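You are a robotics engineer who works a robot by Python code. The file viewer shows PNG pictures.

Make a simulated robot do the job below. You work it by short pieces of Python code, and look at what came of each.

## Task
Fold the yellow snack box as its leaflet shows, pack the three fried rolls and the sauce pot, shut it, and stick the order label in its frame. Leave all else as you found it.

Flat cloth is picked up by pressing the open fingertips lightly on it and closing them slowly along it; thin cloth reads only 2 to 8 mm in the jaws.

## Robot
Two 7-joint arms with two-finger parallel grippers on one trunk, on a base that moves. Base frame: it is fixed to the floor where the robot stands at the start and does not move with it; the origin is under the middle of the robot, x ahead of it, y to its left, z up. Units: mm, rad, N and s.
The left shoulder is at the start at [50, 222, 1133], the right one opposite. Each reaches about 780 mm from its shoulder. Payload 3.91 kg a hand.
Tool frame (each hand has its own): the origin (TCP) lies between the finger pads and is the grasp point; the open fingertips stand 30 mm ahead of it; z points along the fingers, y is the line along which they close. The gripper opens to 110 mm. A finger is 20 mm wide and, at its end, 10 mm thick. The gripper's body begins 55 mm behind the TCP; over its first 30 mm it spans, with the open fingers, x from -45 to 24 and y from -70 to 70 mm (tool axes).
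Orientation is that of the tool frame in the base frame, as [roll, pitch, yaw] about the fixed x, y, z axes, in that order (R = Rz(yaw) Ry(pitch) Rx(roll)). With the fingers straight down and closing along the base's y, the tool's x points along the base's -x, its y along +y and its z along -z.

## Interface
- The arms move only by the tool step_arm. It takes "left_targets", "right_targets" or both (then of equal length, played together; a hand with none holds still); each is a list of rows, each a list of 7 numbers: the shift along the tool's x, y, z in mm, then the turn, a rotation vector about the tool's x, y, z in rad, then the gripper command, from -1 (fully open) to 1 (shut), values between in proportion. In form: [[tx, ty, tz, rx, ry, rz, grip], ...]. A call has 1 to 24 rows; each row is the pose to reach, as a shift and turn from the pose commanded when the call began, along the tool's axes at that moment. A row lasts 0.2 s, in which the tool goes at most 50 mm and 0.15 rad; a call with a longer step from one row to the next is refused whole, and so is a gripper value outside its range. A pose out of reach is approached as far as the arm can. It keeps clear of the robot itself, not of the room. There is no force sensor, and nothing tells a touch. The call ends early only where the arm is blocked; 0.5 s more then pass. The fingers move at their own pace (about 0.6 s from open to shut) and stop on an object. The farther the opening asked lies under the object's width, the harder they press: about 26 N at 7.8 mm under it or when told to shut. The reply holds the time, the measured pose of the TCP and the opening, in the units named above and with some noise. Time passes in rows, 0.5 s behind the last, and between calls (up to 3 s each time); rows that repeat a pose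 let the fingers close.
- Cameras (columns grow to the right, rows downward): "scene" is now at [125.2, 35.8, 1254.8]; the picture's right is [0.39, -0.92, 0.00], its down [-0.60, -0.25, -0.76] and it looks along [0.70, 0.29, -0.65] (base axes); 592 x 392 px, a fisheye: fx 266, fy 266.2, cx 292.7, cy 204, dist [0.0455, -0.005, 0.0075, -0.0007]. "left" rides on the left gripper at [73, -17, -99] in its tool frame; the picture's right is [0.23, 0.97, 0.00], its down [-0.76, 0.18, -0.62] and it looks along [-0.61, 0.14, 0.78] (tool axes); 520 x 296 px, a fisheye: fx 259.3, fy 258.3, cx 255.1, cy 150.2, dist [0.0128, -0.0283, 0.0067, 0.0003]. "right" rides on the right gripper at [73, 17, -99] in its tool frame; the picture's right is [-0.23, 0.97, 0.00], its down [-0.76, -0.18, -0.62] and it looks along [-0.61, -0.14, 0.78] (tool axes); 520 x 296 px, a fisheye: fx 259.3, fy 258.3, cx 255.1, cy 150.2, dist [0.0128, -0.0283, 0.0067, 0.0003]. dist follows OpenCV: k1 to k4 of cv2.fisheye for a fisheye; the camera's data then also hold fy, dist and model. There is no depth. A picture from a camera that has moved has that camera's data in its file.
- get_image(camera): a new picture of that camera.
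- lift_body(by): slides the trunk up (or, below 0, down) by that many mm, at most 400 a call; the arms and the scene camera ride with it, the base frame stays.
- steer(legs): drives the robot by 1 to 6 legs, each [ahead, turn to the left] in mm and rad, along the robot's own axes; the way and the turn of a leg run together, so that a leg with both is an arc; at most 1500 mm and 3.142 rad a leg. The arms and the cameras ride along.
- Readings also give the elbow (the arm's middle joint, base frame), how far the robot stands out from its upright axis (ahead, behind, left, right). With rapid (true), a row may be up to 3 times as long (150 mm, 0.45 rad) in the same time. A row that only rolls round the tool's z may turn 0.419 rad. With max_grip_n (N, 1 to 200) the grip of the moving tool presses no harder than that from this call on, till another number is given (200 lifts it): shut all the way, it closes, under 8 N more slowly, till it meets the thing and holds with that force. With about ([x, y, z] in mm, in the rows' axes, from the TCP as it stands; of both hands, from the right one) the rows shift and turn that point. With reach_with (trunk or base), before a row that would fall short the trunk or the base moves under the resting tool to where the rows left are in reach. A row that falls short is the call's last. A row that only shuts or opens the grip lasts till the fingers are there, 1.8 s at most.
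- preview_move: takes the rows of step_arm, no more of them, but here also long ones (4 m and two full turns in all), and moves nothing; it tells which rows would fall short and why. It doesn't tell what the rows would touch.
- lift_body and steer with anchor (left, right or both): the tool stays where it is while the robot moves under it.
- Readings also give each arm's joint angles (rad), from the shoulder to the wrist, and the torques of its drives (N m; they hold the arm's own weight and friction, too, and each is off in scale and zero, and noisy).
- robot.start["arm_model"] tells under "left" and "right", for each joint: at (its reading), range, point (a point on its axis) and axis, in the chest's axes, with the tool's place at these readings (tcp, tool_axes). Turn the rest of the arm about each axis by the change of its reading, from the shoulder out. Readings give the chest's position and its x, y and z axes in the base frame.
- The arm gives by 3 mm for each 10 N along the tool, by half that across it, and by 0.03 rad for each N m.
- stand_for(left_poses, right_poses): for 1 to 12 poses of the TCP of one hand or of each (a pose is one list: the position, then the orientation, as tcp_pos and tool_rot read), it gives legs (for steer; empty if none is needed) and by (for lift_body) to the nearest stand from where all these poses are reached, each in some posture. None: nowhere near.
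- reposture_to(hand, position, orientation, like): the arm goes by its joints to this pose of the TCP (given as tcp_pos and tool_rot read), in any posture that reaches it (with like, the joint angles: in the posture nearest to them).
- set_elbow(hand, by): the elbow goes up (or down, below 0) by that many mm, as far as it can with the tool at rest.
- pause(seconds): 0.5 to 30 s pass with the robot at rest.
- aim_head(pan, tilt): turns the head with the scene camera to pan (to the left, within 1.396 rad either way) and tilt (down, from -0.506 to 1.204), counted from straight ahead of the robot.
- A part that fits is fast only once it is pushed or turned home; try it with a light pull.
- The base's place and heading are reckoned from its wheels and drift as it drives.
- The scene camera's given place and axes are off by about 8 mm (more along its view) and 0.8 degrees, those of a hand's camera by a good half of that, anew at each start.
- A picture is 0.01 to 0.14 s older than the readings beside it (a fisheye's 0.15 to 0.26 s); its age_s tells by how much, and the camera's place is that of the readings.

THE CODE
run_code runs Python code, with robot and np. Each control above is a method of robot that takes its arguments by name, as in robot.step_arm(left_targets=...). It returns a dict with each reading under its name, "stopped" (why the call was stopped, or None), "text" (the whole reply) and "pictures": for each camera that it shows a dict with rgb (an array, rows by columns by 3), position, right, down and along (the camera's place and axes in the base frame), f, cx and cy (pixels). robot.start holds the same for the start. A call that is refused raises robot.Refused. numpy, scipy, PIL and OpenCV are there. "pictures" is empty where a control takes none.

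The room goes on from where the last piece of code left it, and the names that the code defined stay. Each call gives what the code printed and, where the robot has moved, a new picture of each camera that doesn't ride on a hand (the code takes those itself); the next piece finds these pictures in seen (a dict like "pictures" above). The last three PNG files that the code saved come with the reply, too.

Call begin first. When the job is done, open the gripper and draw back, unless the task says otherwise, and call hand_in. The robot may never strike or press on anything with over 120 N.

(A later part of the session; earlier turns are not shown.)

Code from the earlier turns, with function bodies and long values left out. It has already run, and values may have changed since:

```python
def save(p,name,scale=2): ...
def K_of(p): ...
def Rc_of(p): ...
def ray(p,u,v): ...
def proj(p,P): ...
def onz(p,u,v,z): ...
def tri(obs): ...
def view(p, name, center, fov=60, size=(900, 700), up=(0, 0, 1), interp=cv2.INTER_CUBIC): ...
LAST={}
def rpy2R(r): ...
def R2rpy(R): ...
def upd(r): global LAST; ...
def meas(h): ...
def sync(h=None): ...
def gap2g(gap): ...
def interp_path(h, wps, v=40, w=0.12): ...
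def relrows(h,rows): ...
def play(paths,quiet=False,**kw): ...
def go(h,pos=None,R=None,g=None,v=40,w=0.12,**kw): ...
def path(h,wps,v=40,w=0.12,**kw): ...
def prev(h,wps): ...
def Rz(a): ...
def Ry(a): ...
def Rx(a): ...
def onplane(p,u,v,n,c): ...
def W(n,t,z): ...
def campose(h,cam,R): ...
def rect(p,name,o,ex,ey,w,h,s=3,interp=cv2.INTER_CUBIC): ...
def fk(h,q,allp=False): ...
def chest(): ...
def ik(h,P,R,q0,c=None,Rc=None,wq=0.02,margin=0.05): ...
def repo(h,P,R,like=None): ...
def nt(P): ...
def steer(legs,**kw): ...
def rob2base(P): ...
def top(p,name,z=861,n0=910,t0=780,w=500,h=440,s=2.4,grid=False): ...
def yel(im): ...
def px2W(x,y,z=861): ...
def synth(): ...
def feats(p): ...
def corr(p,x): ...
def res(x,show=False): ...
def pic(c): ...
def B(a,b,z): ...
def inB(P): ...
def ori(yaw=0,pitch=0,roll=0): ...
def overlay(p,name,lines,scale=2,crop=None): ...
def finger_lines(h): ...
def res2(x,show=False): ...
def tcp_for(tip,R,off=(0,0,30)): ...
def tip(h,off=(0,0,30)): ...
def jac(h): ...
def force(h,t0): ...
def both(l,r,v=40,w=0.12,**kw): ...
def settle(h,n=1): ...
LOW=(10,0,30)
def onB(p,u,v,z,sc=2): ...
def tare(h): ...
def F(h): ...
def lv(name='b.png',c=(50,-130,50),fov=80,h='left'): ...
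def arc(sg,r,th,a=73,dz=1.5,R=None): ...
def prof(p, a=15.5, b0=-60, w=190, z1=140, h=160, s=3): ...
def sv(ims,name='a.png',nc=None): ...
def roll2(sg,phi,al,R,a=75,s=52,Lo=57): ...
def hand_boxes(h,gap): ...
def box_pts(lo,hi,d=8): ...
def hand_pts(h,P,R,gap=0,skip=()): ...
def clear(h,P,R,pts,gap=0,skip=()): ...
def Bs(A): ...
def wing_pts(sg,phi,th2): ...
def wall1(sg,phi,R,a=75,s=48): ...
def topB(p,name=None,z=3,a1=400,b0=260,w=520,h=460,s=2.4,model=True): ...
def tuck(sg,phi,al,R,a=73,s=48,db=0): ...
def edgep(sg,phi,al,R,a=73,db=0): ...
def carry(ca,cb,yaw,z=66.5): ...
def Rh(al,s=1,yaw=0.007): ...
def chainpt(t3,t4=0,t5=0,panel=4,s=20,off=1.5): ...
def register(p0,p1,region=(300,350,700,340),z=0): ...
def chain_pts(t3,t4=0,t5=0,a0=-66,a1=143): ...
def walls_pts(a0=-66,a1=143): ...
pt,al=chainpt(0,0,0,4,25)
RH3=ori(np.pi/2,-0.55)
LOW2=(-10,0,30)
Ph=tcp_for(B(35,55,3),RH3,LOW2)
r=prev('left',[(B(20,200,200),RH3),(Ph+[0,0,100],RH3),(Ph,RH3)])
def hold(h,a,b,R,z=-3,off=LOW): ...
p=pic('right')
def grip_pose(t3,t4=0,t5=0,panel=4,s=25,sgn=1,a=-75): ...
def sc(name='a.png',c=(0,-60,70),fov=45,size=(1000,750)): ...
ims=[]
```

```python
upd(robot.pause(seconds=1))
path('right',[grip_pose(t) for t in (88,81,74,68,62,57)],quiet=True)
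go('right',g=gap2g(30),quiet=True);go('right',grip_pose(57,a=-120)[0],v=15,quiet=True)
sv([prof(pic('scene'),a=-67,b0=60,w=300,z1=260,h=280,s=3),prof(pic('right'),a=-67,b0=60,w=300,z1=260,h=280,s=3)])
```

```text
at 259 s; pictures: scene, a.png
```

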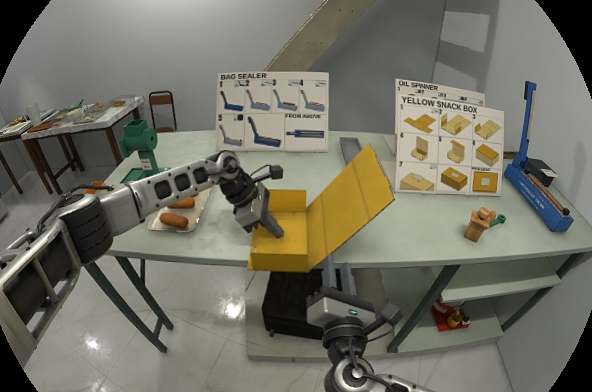

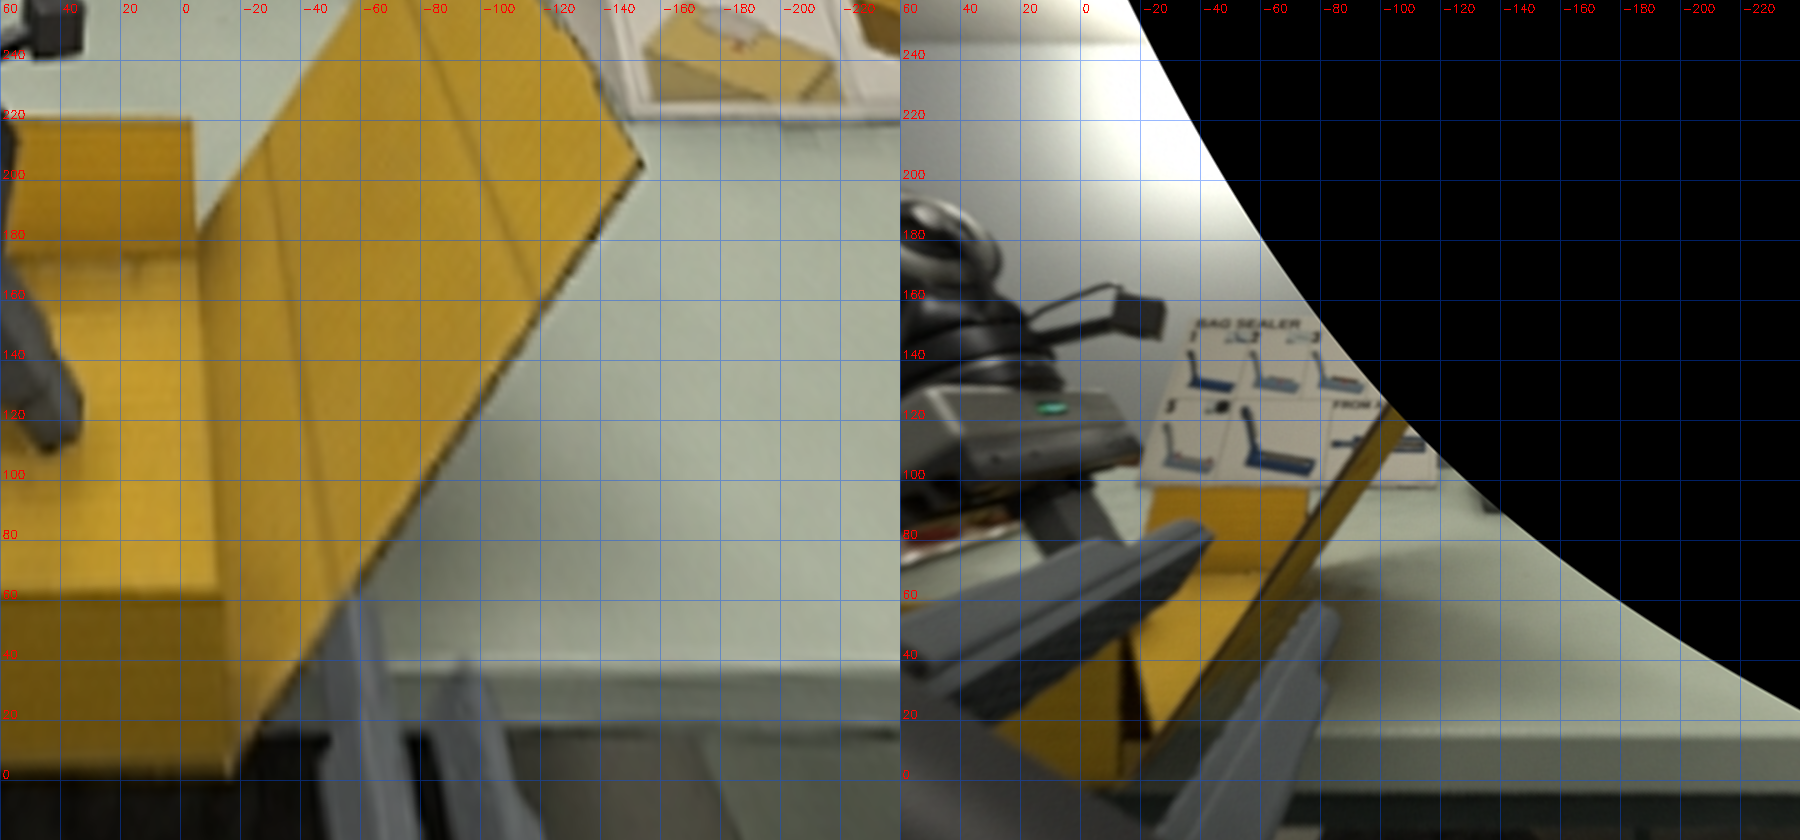

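```python
H3=np.array([-17.7,3.])
P0=grip_pose(56,0,0,5,35,-1,a=-120)
wps=[(grip_pose(57,a=-120)[0]*(1-f)+P0[0]*f,Rh(57-181*f,1)) for f in (0.25,0.5,0.75,1)]
r=prev('right',wps+[grip_pose(56,0,t,5,35,-1) for t in (0,45,90,128)])
print([clear('left',*meas('left'),hand_pts('right',*grip_pose(56,0,t,5,35,-1),10)) for t in (0,45,90,128)])
assert 'every row' in r['text']
path('right',wps,w=0.14,quiet=True);settle('right');print(tip('right'),LAST['right_joint angles'])
sv([prof(pic('scene'),a=-67,b0=-40,w=180,z1=260,h=180,s=4),prof(pic('right'),a=-67,b0=-40,w=180,z1=260,h=180,s=4)]);print(chainpt(56,0,0,5,35))
```

```text
right hand would fall short: row 4, 5, 6 (row 4: joint 3, 6, 7 at its end (1 is at the shoulder); short by 3.0 mm and 0.332 rad; another posture of the arm reaches the last pose; with reach_with the robot looks for a place from which the rows are in reach)
[('cam', 158.7), ('cam', 139.7), ('cam', 117.6), ('cam', 116.6)]
Traceback (most recent call last):
  File "code67", line 7, in <module>
    assert 'every row' in r['text']
           ^^^^^^^^^^^^^^^^^^^^^^^^
AssertionError
at 259 s; pictures: scene
```

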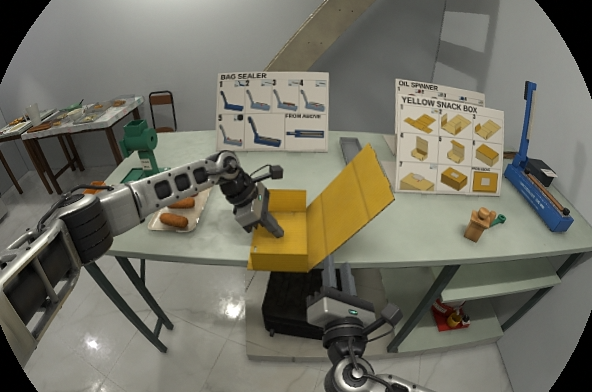

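```python
path('right',wps[:2],w=0.14,quiet=True);print(LAST['right_joint angles'])
r=prev('right',wps[2:]+[grip_pose(56,0,t,5,35,-1) for t in (0,45,90,128)])
assert 'every row' in r['text']
path('right',wps[2:],w=0.14,quiet=True);settle('right');print(tip('right'),LAST['right_joint angles'])
sv([prof(pic('scene'),a=-67,b0=-40,w=180,z1=260,h=180,s=4),prof(pic('right'),a=-67,b0=-40,w=180,z1=260,h=180,s=4)]);print(chainpt(56,0,0,5,35))
```

```text
[-0.112, 0.396, -0.754, 2.217, -1.133, -0.904, 0.229]
every row is in reach
[ -90.39 -141.38  184.5 ] [-0.267, 0.176, -0.426, 2.419, -0.75, -0.705, 1.257]
(array([-141.41,  183.72]), np.float64(56.0))
at 265 s; pictures: scene, a.png
```

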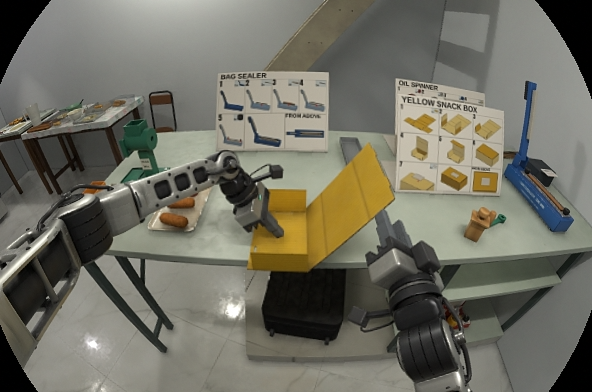

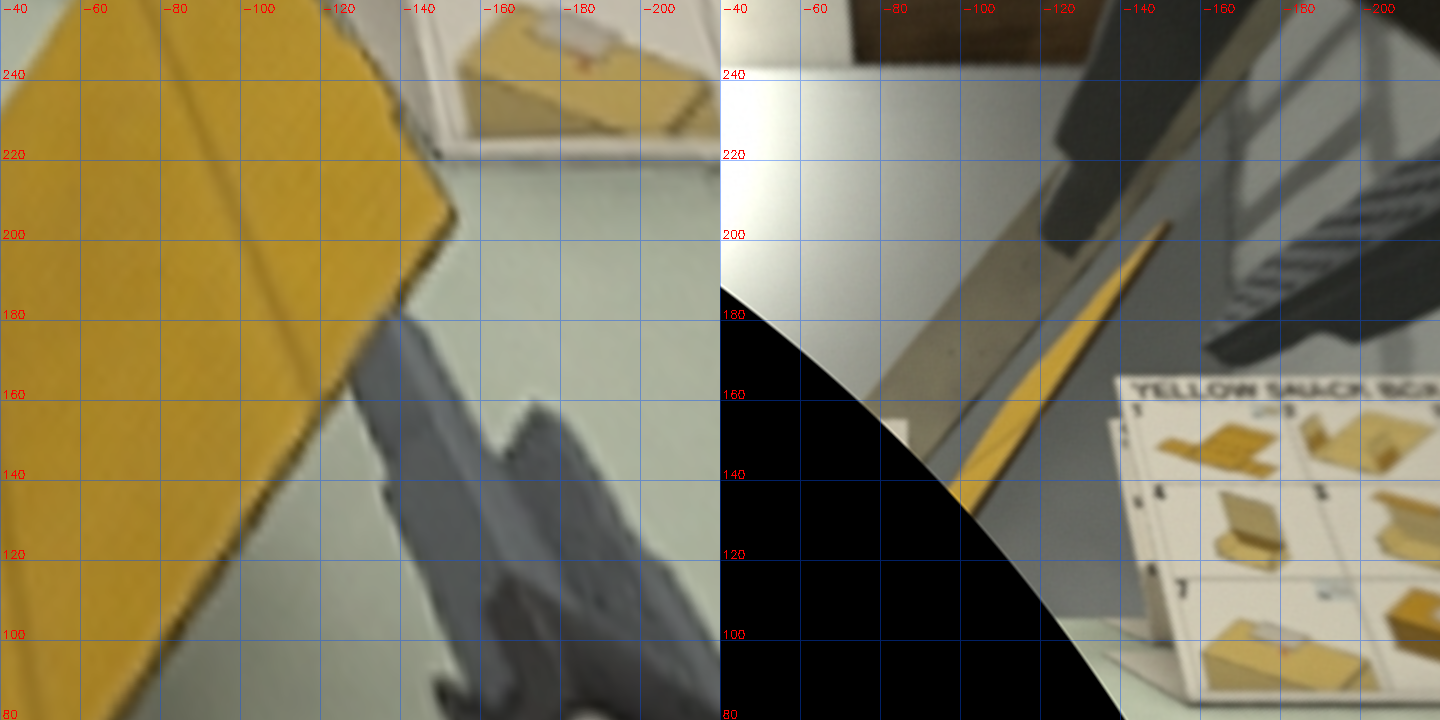

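```python
def gp5(t,t3=56,a=-75):
    P,R=grip_pose(t3,0,t,5,35,-1,a);return (P+B(0,0.6,1.0)-B(0,0,0),R)
go('right',*gp5(0),v=12,quiet=True);tare('right')
go('right',g=gap2g(8),quiet=True,max_grip_n=10);go('right',g=gap2g(0.5),quiet=True,max_grip_n=10);print(LAST['right_finger_gap'],F('right'),tip('right'))
ims=[]
for seq in [(5,10,15,20,25,30),(36,42,48,54,60)]:
    path('right',[gp5(t) for t in seq],quiet=True);print(seq[-1],tip('right'),F('right'),F('left'),LAST['right_finger_gap'])
    ims.append(prof(pic('scene'),a=-67,b0=40,w=230,z1=260,h=280,s=2.6))
    if np.linalg.norm(F('right'))>12: break
sv(ims)
```

```text
2.1 [ 2.1 -0.2 -0.2] [ -43.95 -139.35  186.96]
30 [ -44.48 -123.94  194.24] [-0.7  1.5  1.9] [0.8 1.7 8.6] 5.0
60 [ -45.47 -106.18  192.98] [-5.3  0.8  2.4] [1.1 1.5 8.1] 5.0
at 272 s; pictures: scene, a.png
```

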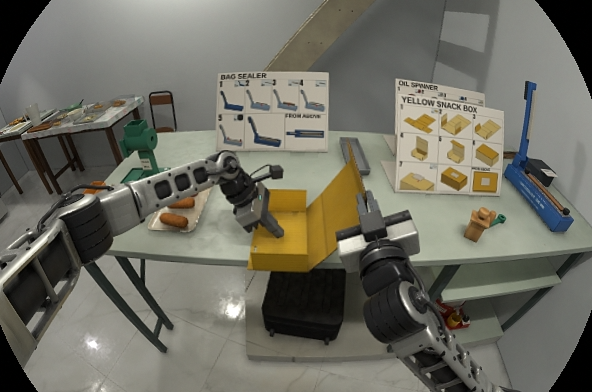

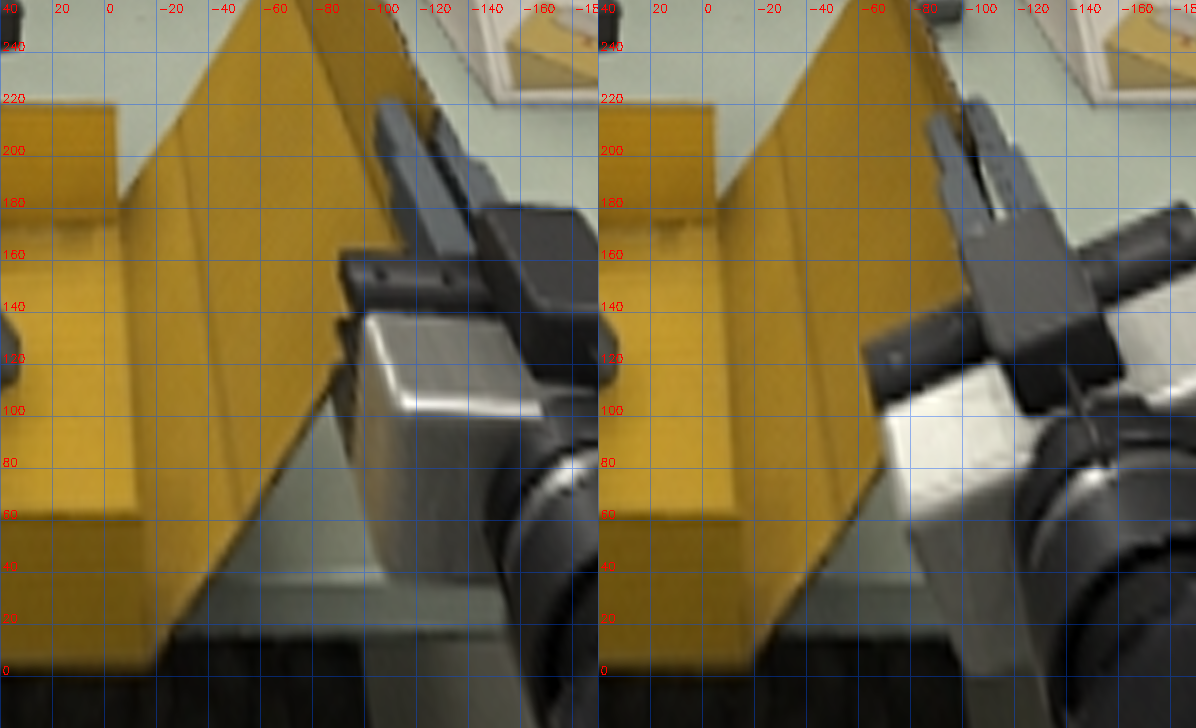

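```python
ims=[]
for seq in [(66,72,78,84,90,96),(102,108,114,120),(125,130)]:
    path('right',[gp5(t) for t in seq],quiet=True);print(seq[-1],tip('right'),F('right'),F('left'),LAST['right_finger_gap'])
    ims.append(prof(pic('right'),a=-67,b0=-20,w=150,z1=220,h=160,s=4))
    if np.linalg.norm(F('right'))>12: break
sv(ims);sc('b.png',c=(0,-80,120))
```

```text
96 [-45.35 -89.69 176.62] [-6.2  3.3 -1.3] [0.6 1.2 8.3] 4.9
120 [-45.11 -83.63 161.42] [-6.1  3.7 -1.7] [0.1 1.1 9.1] 5.2
130 [-44.12 -83.88 155.91] [-3.8  4.3 -2. ] [0.1 0.8 8.9] 5.4
at 275 s; pictures: scene, a.png, b.png
```

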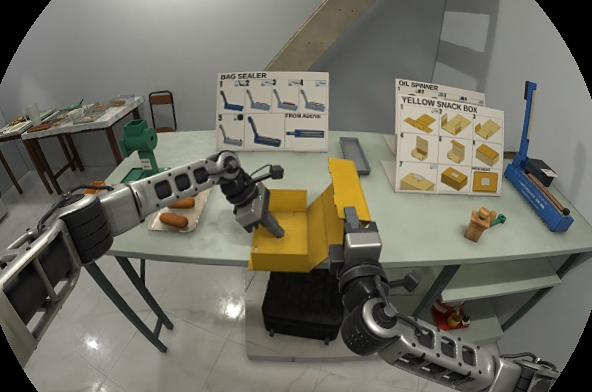

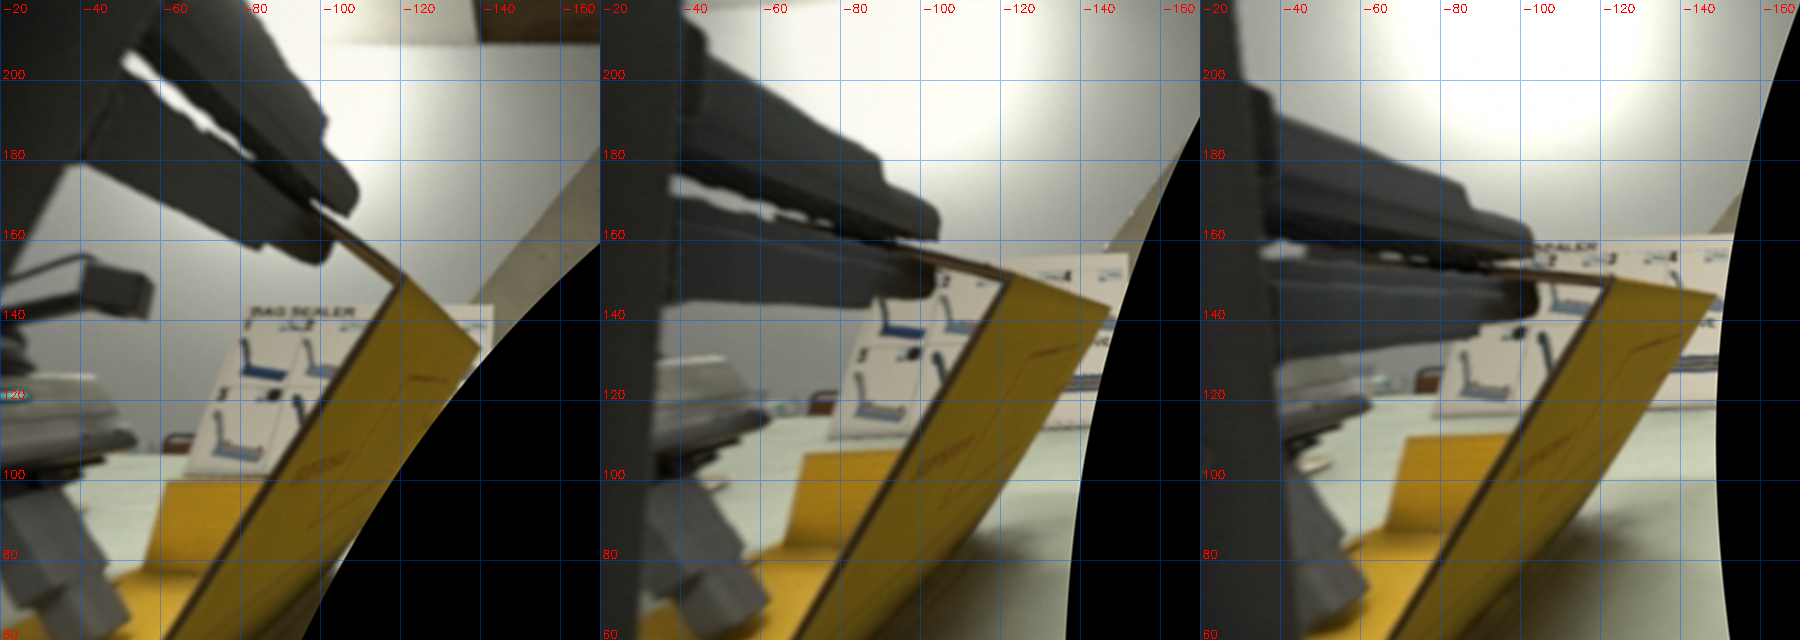

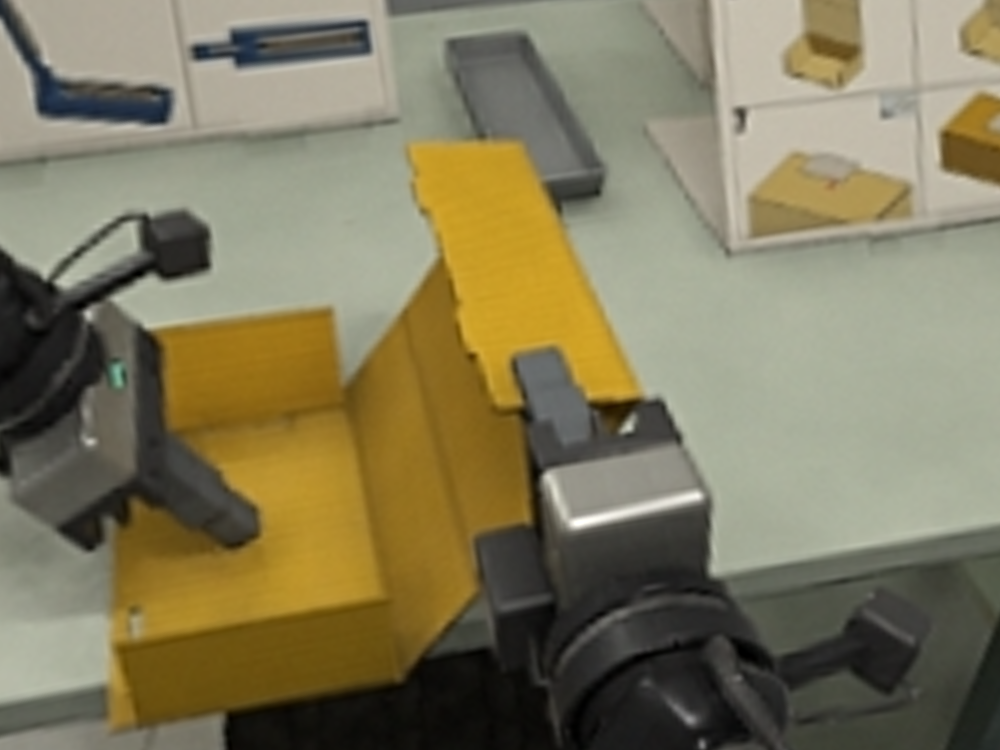

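```python
path('right',[gp5(t) for t in (135,140)],quiet=True);print(F('right'),LAST['right_finger_gap'])
ims=[prof(pic('right'),a=-67,b0=-20,w=150,z1=220,h=160,s=4)]
upd(robot.pause(seconds=1))
path('right',[gp5(t) for t in (132,124,116,108,100,93)],quiet=True)
go('right',g=gap2g(30),quiet=True);go('right',gp5(93,a=-130)[0],v=15,quiet=True)
ims.append(prof(pic('right'),a=-67,b0=-20,w=150,z1=220,h=160,s=4));ims.append(prof(pic('scene'),a=-67,b0=-20,w=150,z1=220,h=160,s=4));sv(ims)
```

```text
[-3.   5.6 -3.1] 5.6
at 282 s; pictures: scene, a.png
```

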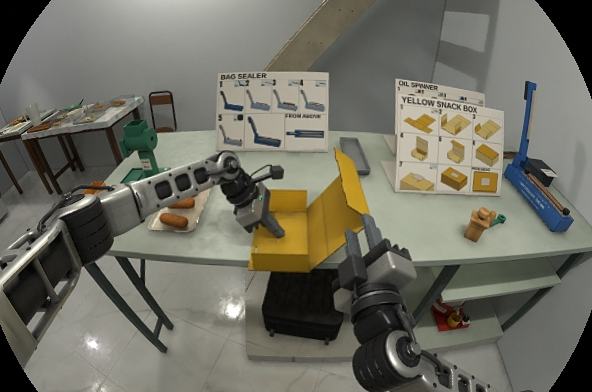

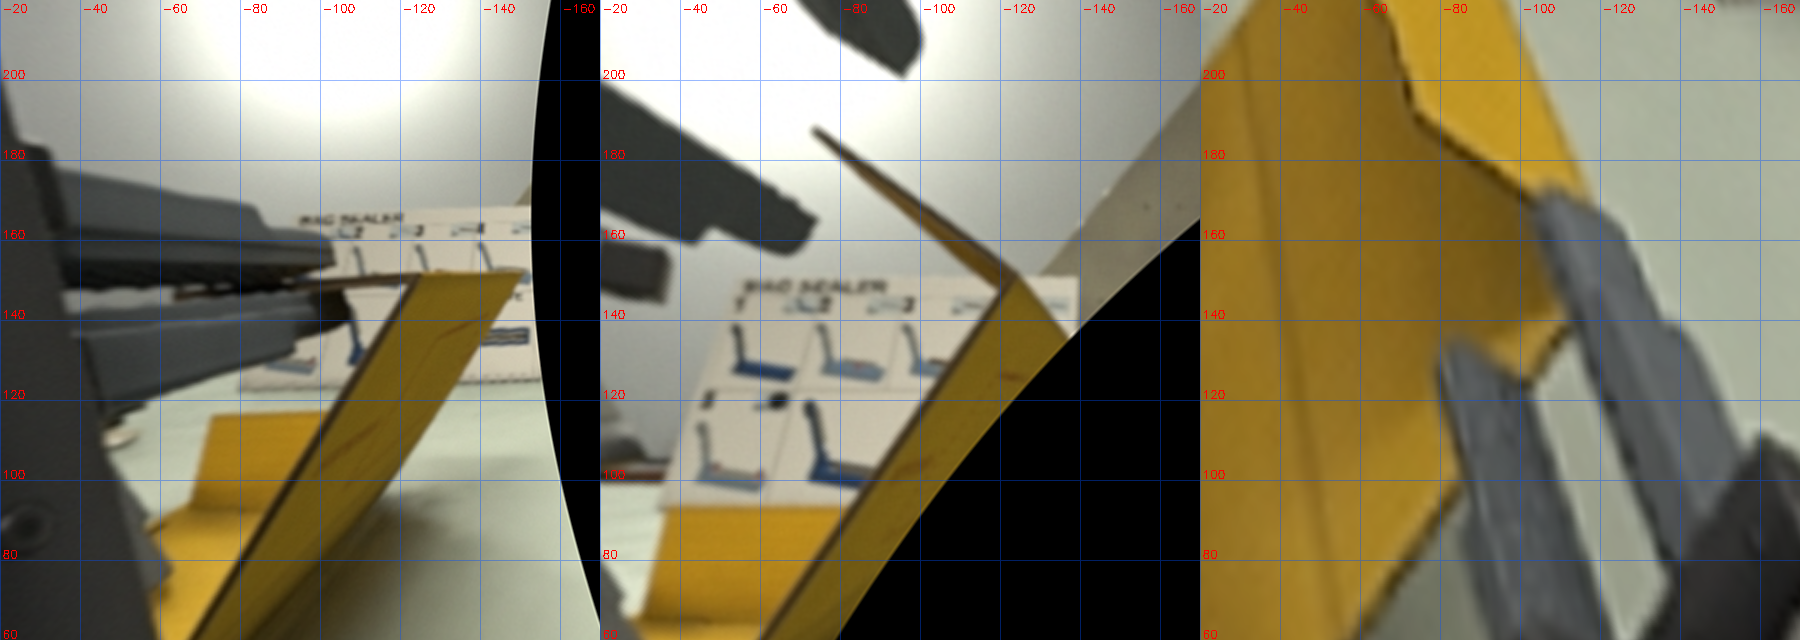

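```python
go('left',tcp_for(B(35,55,20),RH3,LOW2),v=6,quiet=True)
path('left',[(B(35,110,150),RH3),(B(0,300,230),ori(0.4))],quiet=True)
path('right',[(B(-140,-200,150),Rh(100,-1)),(B(-140,-300,130),Rh(100,-1))],quiet=True)
path('right',[(B(-140,-330,130),Rh(170,-1))],quiet=True);print(LAST['right_joint angles'])
q0=np.array(LAST['right_joint angles']);q1,e1,e2,el=ik('right',B(-130,-370,230),ori(-0.5),[1.9,0.9,-1.5,1.8,-1.2,1.8,-1.6]);print(q1,e1)
c,Rc=chest()
for f in np.linspace(0,1,9):
    P,R=fk('right',q0+(q1-q0)*f);P=c+Rc@P;R=Rc@R;print(inB(P),clear('right',P,R,chain_pts(56,0,89),30))
```

```text
[-0.679, 1.353, -0.18, 2.276, -1.157, -0.939, 0.775]
[ 1.81  1.3  -1.6   1.83 -1.46  1.75 -2.1 ] 0.010478512513238555
[-140.19 -328.79  130.76] ('f+', 202.9)
[-111.04 -278.74  131.62] ('f-', 134.5)
[ -95.22 -237.13  132.23] ('f-', 81.4)
[ -89.49 -210.96  131.28] ('f-', 54.9)
[ -89.62 -205.31  130.47] ('f-', 58.2)
[ -92.43 -222.13  134.48] ('f+', 82.5)
[ -97.61 -259.53  149.49] ('f+', 110.4)
[-108.3  -311.72  180.74] ('f+', 161.5)
[-129.97 -370.01  230.  ] ('body', 223.5)
at 292 s; pictures: scene
```

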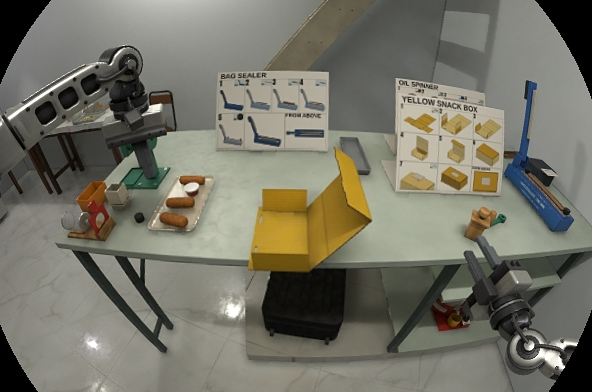

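```python
path('right',[(B(-150,-420,150),Rh(170,-1))],quiet=True)
q0=np.array(LAST['right_joint angles']);tg=B(-140,-440,240);q1,e1,e2,el=ik('right',tg,ori(-0.7),[1.9,1.3,-1.5,1.8,-1.2,1.8,-1.8]);print(q1,e1)
c,Rc=chest();cl=[]
for f in np.linspace(0,1,9):
    P,R=fk('right',q0+(q1-q0)*f);P=c+Rc@P;R=Rc@R;cl.append(clear('right',P,R,chain_pts(56,0,89),30)[1]);print(inB(P),cl[-1])
assert min(cl)>100 and e1<1
repo('right',tg,ori(-0.7),q1)
go('right',B(-150,-330,260),ori(-0.7),quiet=True)
go('left',B(-100,300,260),ori(0.4),quiet=True)
print(LAST['stands out'])
```

```text
[ 1.83  1.41 -1.59  1.71 -1.5   1.8  -2.13] 0.007113299282628509
[-151.25 -419.04  151.84] 285.9
[-128.78 -424.89  140.01] 272.3
[-113.15 -425.21  126.66] 252.9
[-102.71 -419.26  115.44] 256.1
[ -97.   -409.86  110.9 ] 246.6
[ -96.51 -402.68  117.43] 248.4
[-102.18 -403.86  138.93] 232.0
[-115.59 -416.89  178.93] 242.2
[-139.98 -440.02  240.  ] 289.2
None [ 353.   199.5 1100. ] [1.674, 1.417, -1.436, 1.721, -1.515, 1.801, -2.124] [110.7, 61.2, 1225.1] 298.6
[477.0, 293.0, 536.0, 565.0]
at 301 s; pictures: scene
```

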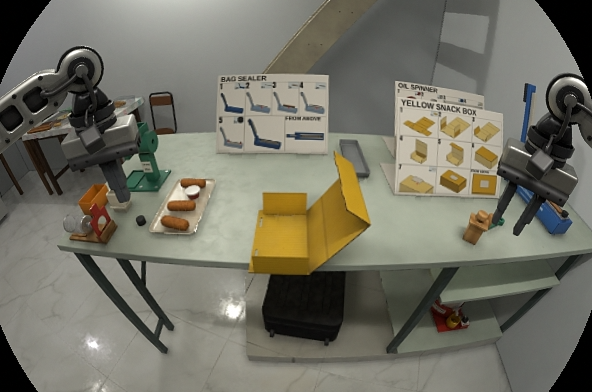

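```python
steer([[160,0]]);upd(robot.lift_body(by=-50));sync();print(LAST['chest position'],inB(meas('left')[0]),inB(meas('right')[0]))
upd(robot.aim_head(pan=0.3,tilt=0.8))
go('left',B(90,330,190),ori(0),g=gap2g(100),quiet=True);V1=pic('left')
go('left',B(190,330,150),ori(0,0.1),quiet=True);V2=pic('left')
S9=pic('scene')
sv([topB(p,None,z=20,a1=300,b0=430,w=200,h=300,s=3,model=False) for p in (V1,V2,S9)])
topB(S9,'b.png',model=False,a1=250,b0=200,w=400,h=350)
```

```text
None robot n,t [154.52 542.67] hd-TH 0.019 time 301.8
[9.9, 566.1, 1165.6] [ 57.98 301.64 210.5 ] [   8.18 -326.59  210.3 ]
at 307 s; pictures: scene, a.png, b.png
```

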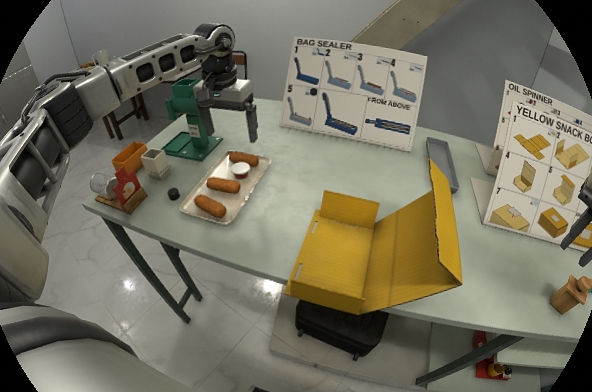

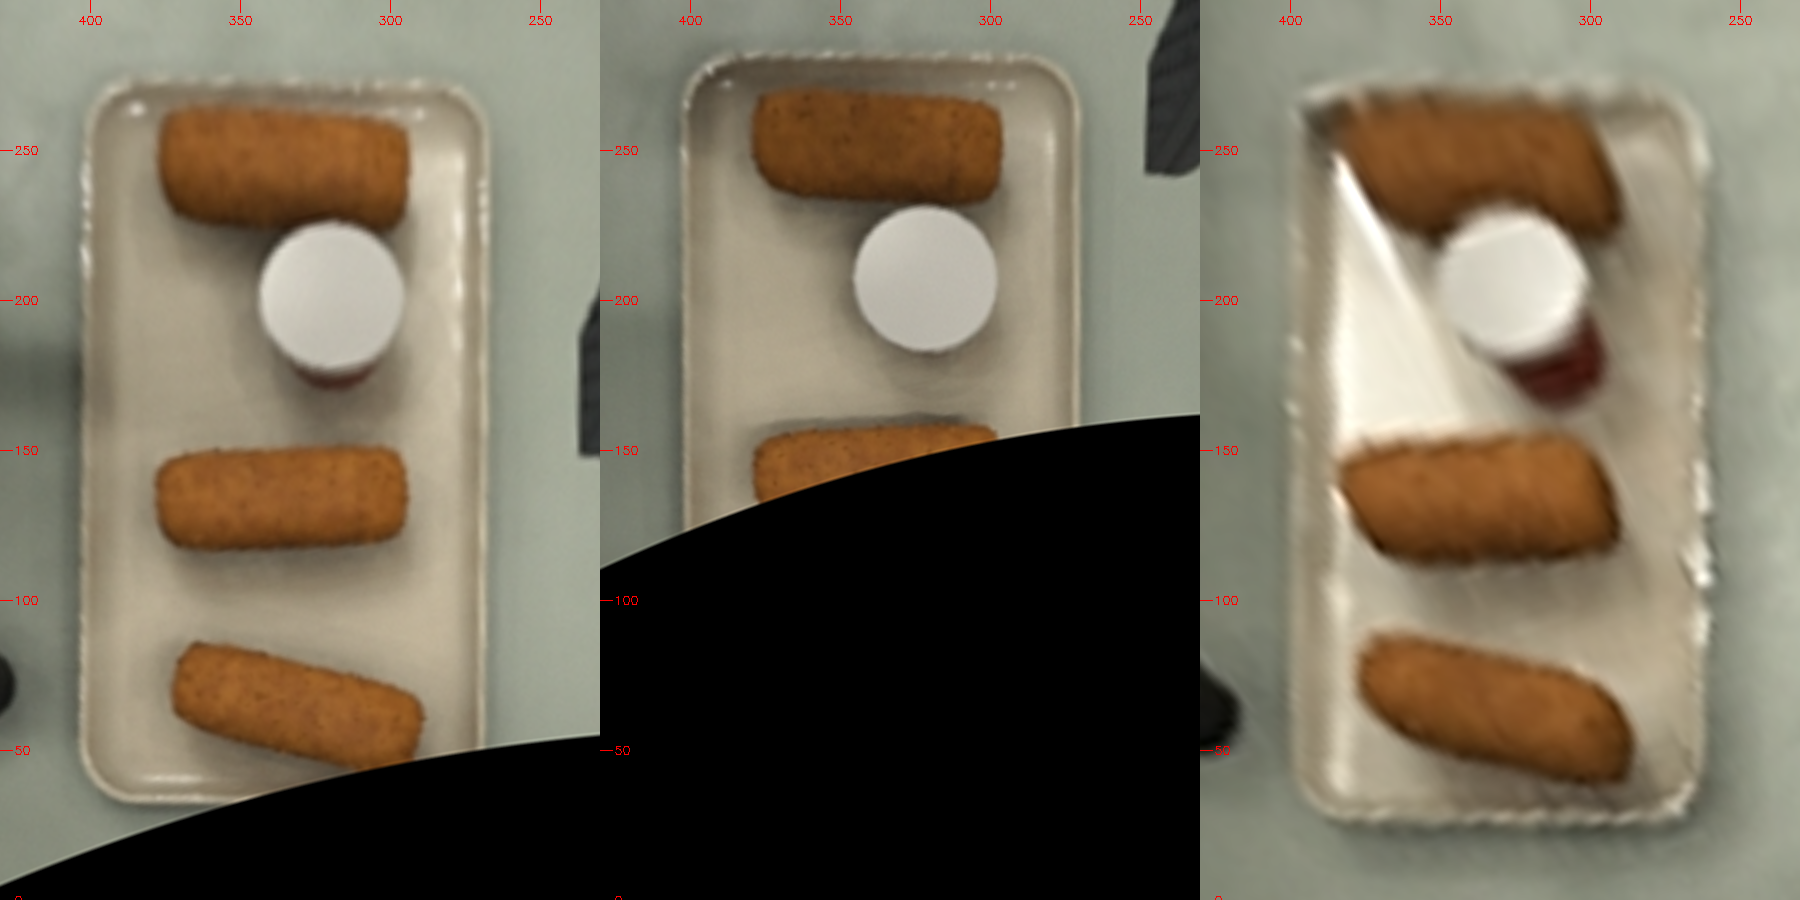

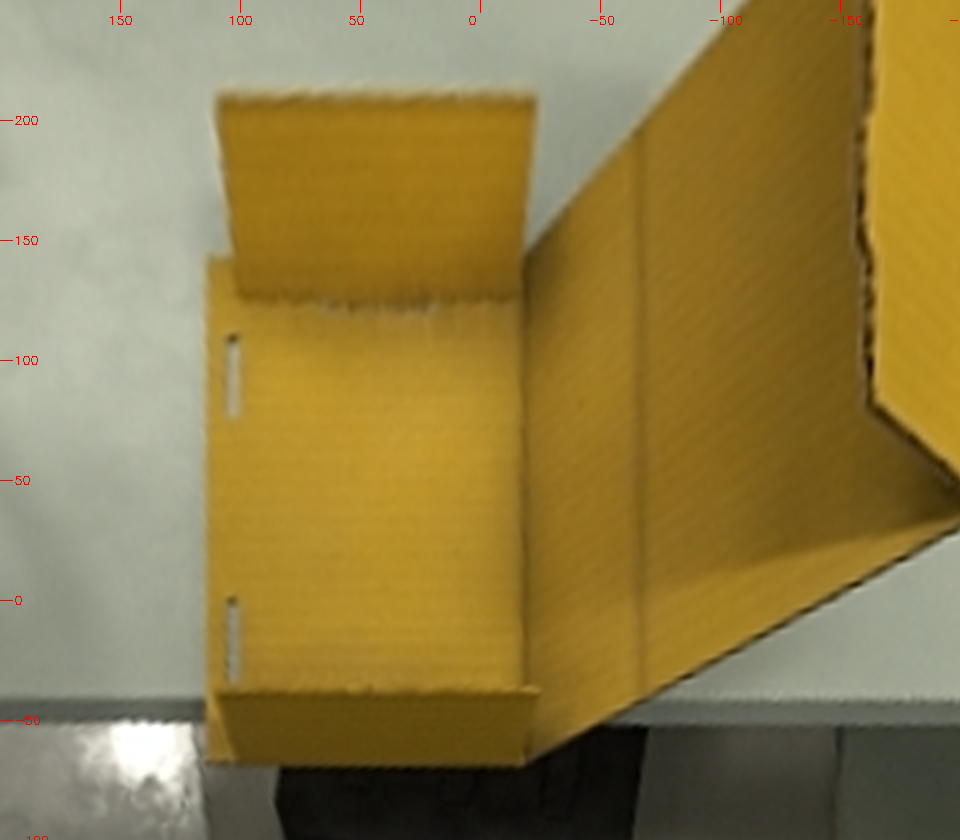

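```python
upd(robot.pause(seconds=0.5));print(inB(meas('left')[0]),LAST['left_joint angles']);V3=pic('left');print(inB(V2['position']),inB(V3['position']),V2['along'],V3['along'])
go('left',B(120,330,160),ori(0,0.0),quiet=True);upd(robot.pause(seconds=0.5));V4=pic('left')
go('left',B(50,330,160),ori(0,0.0),quiet=True);upd(robot.pause(seconds=0.5));V5=pic('left')
sv([topB(p,None,z=18,a1=300,b0=430,w=200,h=300,s=3,model=False) for p in (V3,V4,V5)])
```

```text
[189.64 328.46 146.8 ] [1.581, 0.789, -1.485, 1.216, -1.639, 1.573, -2.723]
[106.05 312.65 237.94] [105.38 311.38 238.34] [ 0.62  0.33 -0.71] [ 0.62  0.34 -0.71]
at 310 s; pictures: scene, a.png
```

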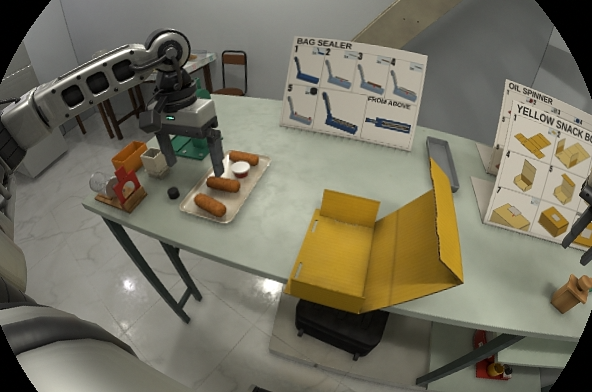

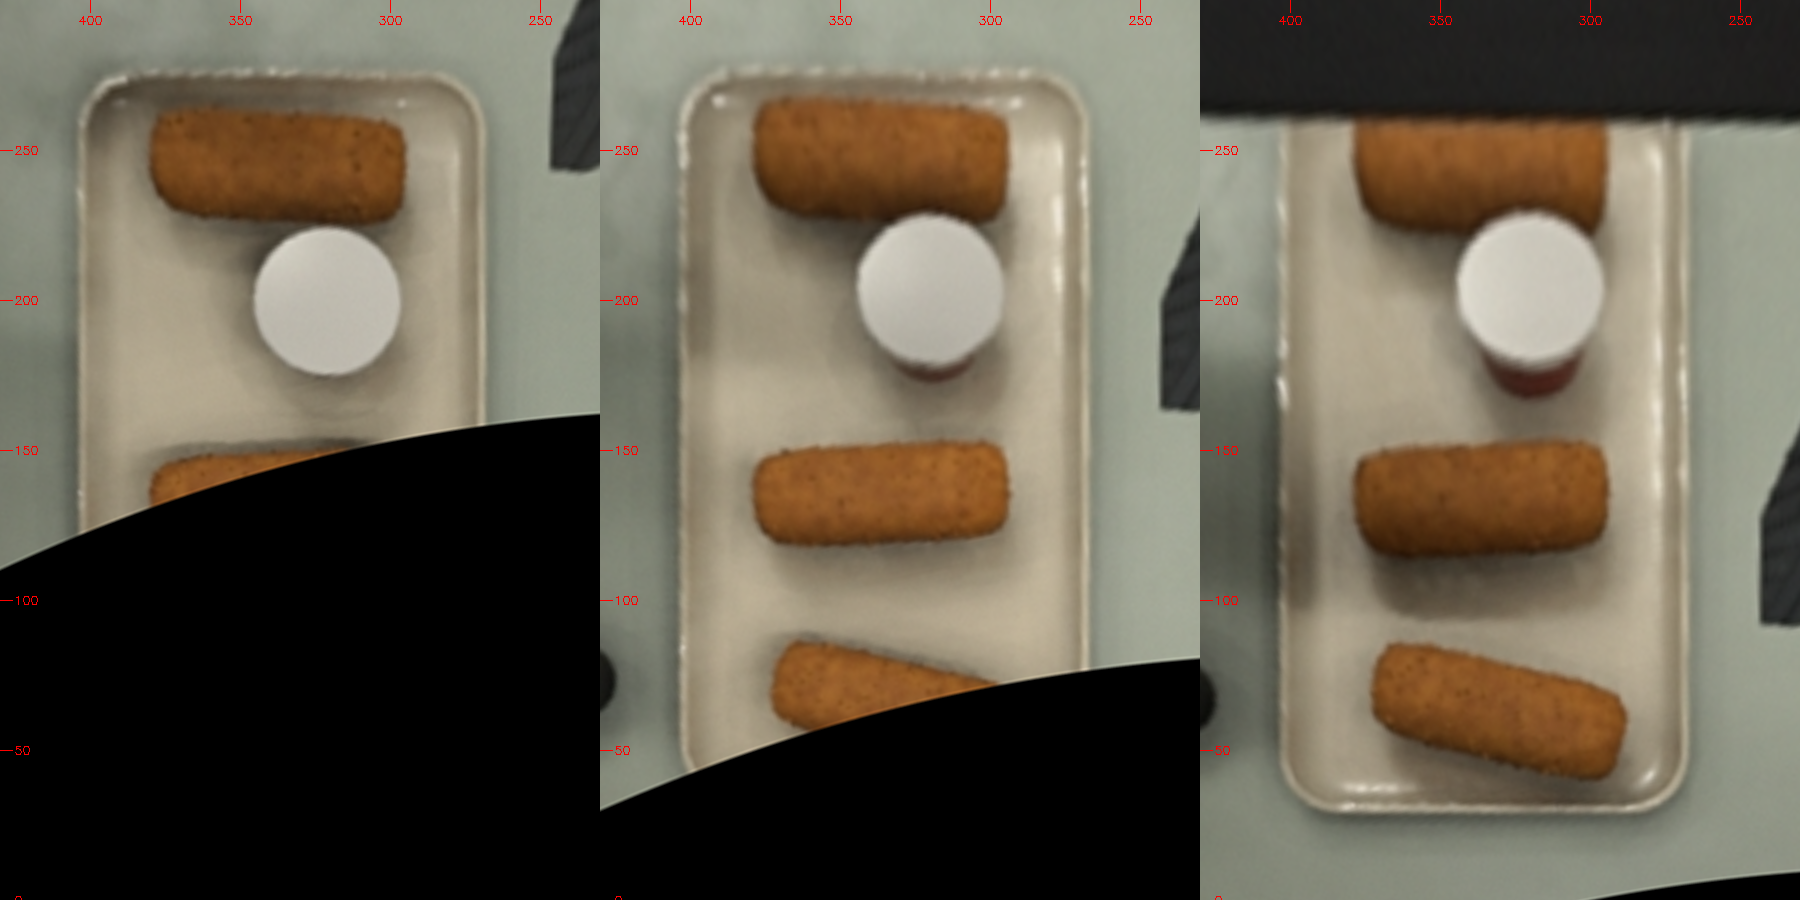

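```python
def still(c): upd(robot.pause(seconds=0.5));return pic(c)
def Rroll(psi): return ori(np.pi/2+psi,-0.26)
def at(a,b,z,R,G=(0,0,23)): return (tcp_for(B(a,b,z),R,G),R)
for a in (98,57,16):
    for z in (21,60,100):
        P,R=at(a,36,z,Rroll(0.007));print(a,z,clear('left',P,R,chain_pts(56,0,89),38),clear('left',P,R,walls_pts(),38))
R=Rroll(0.05)
r=prev('left',[at(135,336.5,100,R),at(135,336.5,18,R),at(245,337,18,Rroll(-0.04)),at(63,330,18,Rroll(-0.225)),at(98,36,21,Rroll(0)),at(16,36,21,Rroll(0))])
path('left',[at(135,336.5,110,R)+(gap2g(48),),at(135,336.5,60,R)],quiet=True);settle('left')
p=still('left');topB(p,'a.png',z=18,a1=230,b0=430,w=200,h=200,s=4,model=False);print(tip('left',(0,0,23)),LAST['left_finger_gap'])
```

```text
98 21 ('cam', 37.8) ('F-', 14.0)
98 60 ('cam', 28.4) ('f-', 18.9)
98 100 ('cam', 48.0) ('f-', 35.3)
57 21 ('cam', 37.8) ('body', 30.7)
57 60 ('cam', 28.4) ('F-', 56.8)
57 100 ('cam', 48.0) ('f-', 67.0)
16 21 ('cam', 37.8) ('body', 27.9)
16 60 ('cam', 28.4) ('F+', 52.7)
16 100 ('cam', 48.0) ('f+', 63.4)
left hand would fall short: row 3 (row 3: joint 4 at its end (1 is at the shoulder); short by 11.0 mm and 0.0 rad; another posture of the arm reaches the last pose; with reach_with the robot looks for a place from which the rows are in reach)
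[135.64 336.28  60.58] 47.8
at 314 s; pictures: scene, a.png
```

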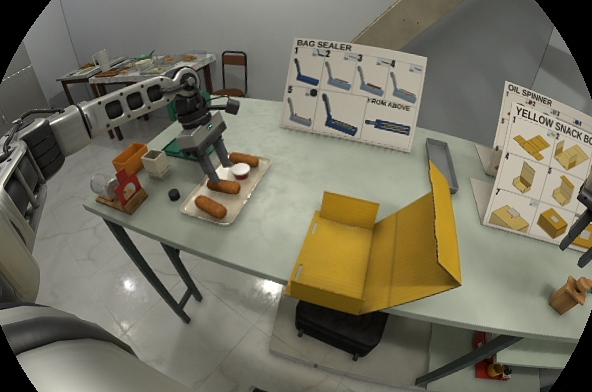

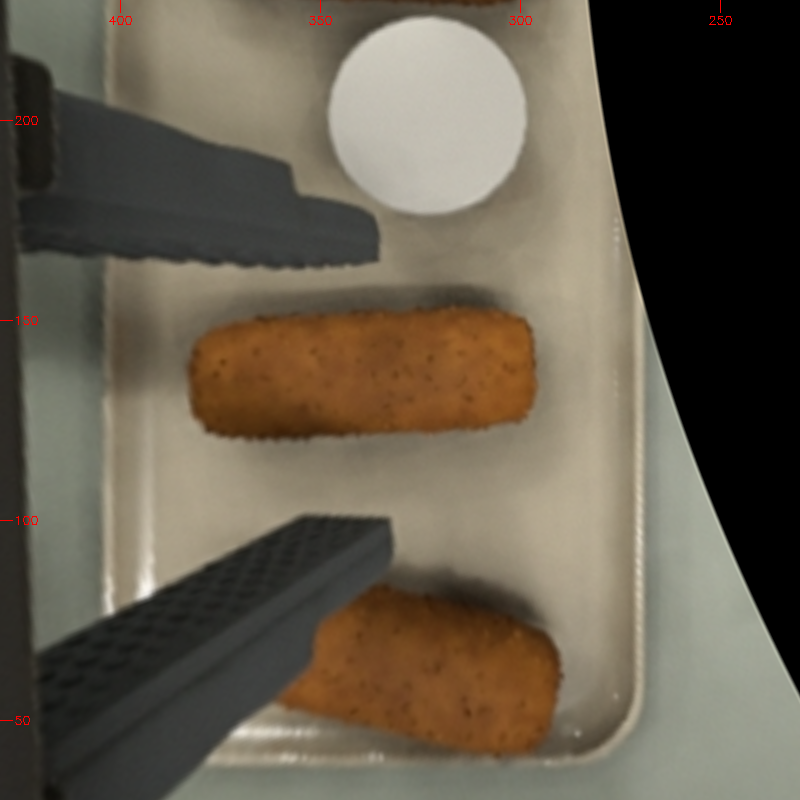

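```python
def pick(a,b,z,R,gap,Fg=5,G=(0,0,23),up=70):
    go('left',g=gap2g(gap),quiet=True,max_grip_n=Fg);go('left',*at(a,b,z+22,R,G),quiet=True);tare('left')
    go('left',*at(a,b,z,R,G),v=8,quiet=True);print('down',tip('left',G),F('left'))
    go('left',g=1,quiet=True,max_grip_n=Fg);upd(robot.pause(seconds=0.7));print('gap',LAST['left_finger_gap'],F('left'))
    go('left',*at(a,b,z+up,R,G),v=12,quiet=True);print('gap',LAST['left_finger_gap'],F('left'))
pick(136.3,338,18,R,42)
save(still('left'),'a.png')
```

```text
down [135.06 337.03  20.29] [-0.1 -0.1 -0. ]
gap 29.5 [-0.2  0.2  0.5]
gap 29.5 [-0.4  0.4  0.4]
at 322 s; pictures: scene, a.png
```

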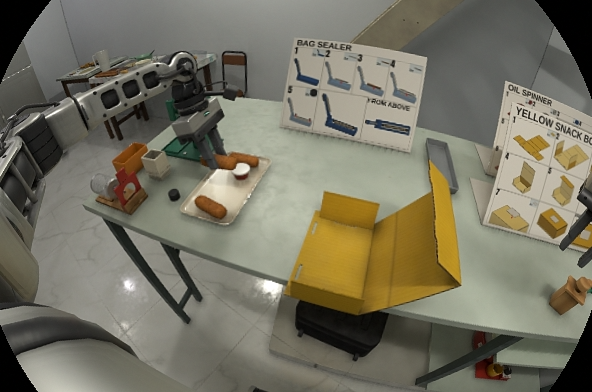

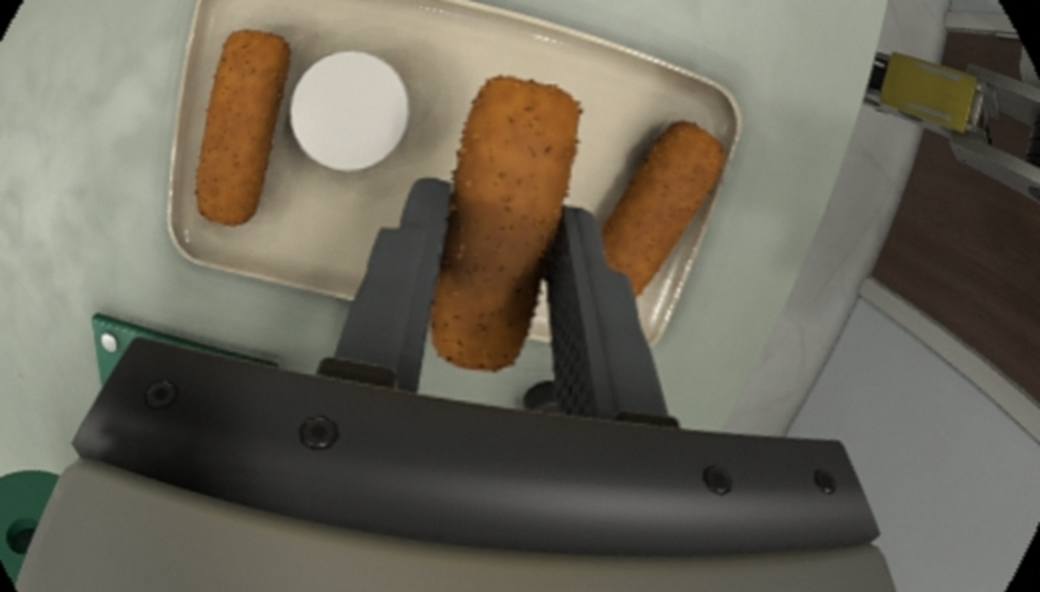

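```python
R=Rroll(0.005)
path('left',[at(120,220,95,R),at(90,60,90,R),at(95,40,55,R)],v=25,quiet=True);settle('left');print(tip('left',(0,0,23)),LAST['left_finger_gap'])
p=still('left');topB(p,'a.png',z=3,a1=170,b0=140,w=220,h=260,s=3.5,model=False)
```

```text
[95.02 39.9  55.88] 29.5
at 326 s; pictures: scene, a.png
```

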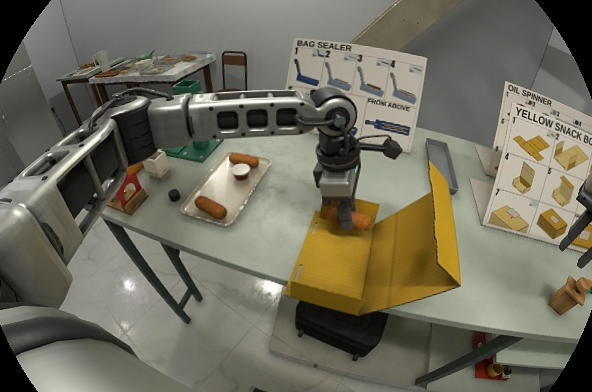

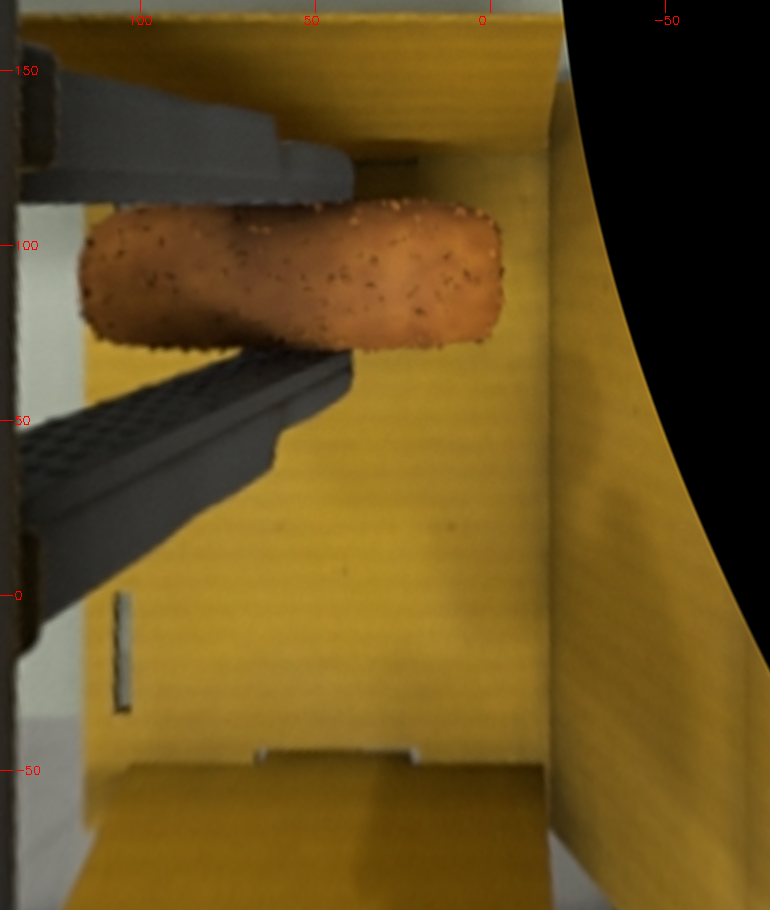

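```python
def place(a,b,z,R,gap,G=(0,0,23),up=65):
    go('left',*at(a,b,z+10,R,G),v=12,quiet=True);tare('left')
    for dz in (4,2,0.5,-1):
        go('left',*at(a,b,z+dz,R,G),quiet=True);f=F('left');print(dz,tip('left',G),f)
        if f[2]>1.8: break
    go('left',g=gap2g(gap),quiet=True);upd(robot.pause(seconds=0.5))
    go('left',*at(a,b+4,z+25,R,G),v=8,quiet=True);go('left',*at(a,b+15,z+up,R,G),v=20,quiet=True)
place(99,38,21,R,37)
i1=topB(still('left'),None,z=18,a1=150,b0=130,w=170,h=220,s=3.5,model=False)
R=Rroll(-0.225)
path('left',[at(90,200,100,R)+(gap2g(46),),at(63,331,90,R),at(64,331,60,R)],quiet=True);settle('left')
i2=topB(still('left'),None,z=18,a1=190,b0=420,w=170,h=220,s=3.5,model=False);sv([i1,i2])
```

```text
4 [98.8  36.01 23.48] [ 0.5 -0.1  0. ]
2 [98.61 36.07 23.38] [ 0.2 -0.   0.4]
0.5 [98.63 35.75 21.68] [0.1 0.2 0.5]
-1 [97.78 38.28 20.48] [0.2 0.2 0.2]
at 336 s; pictures: scene, a.png
```

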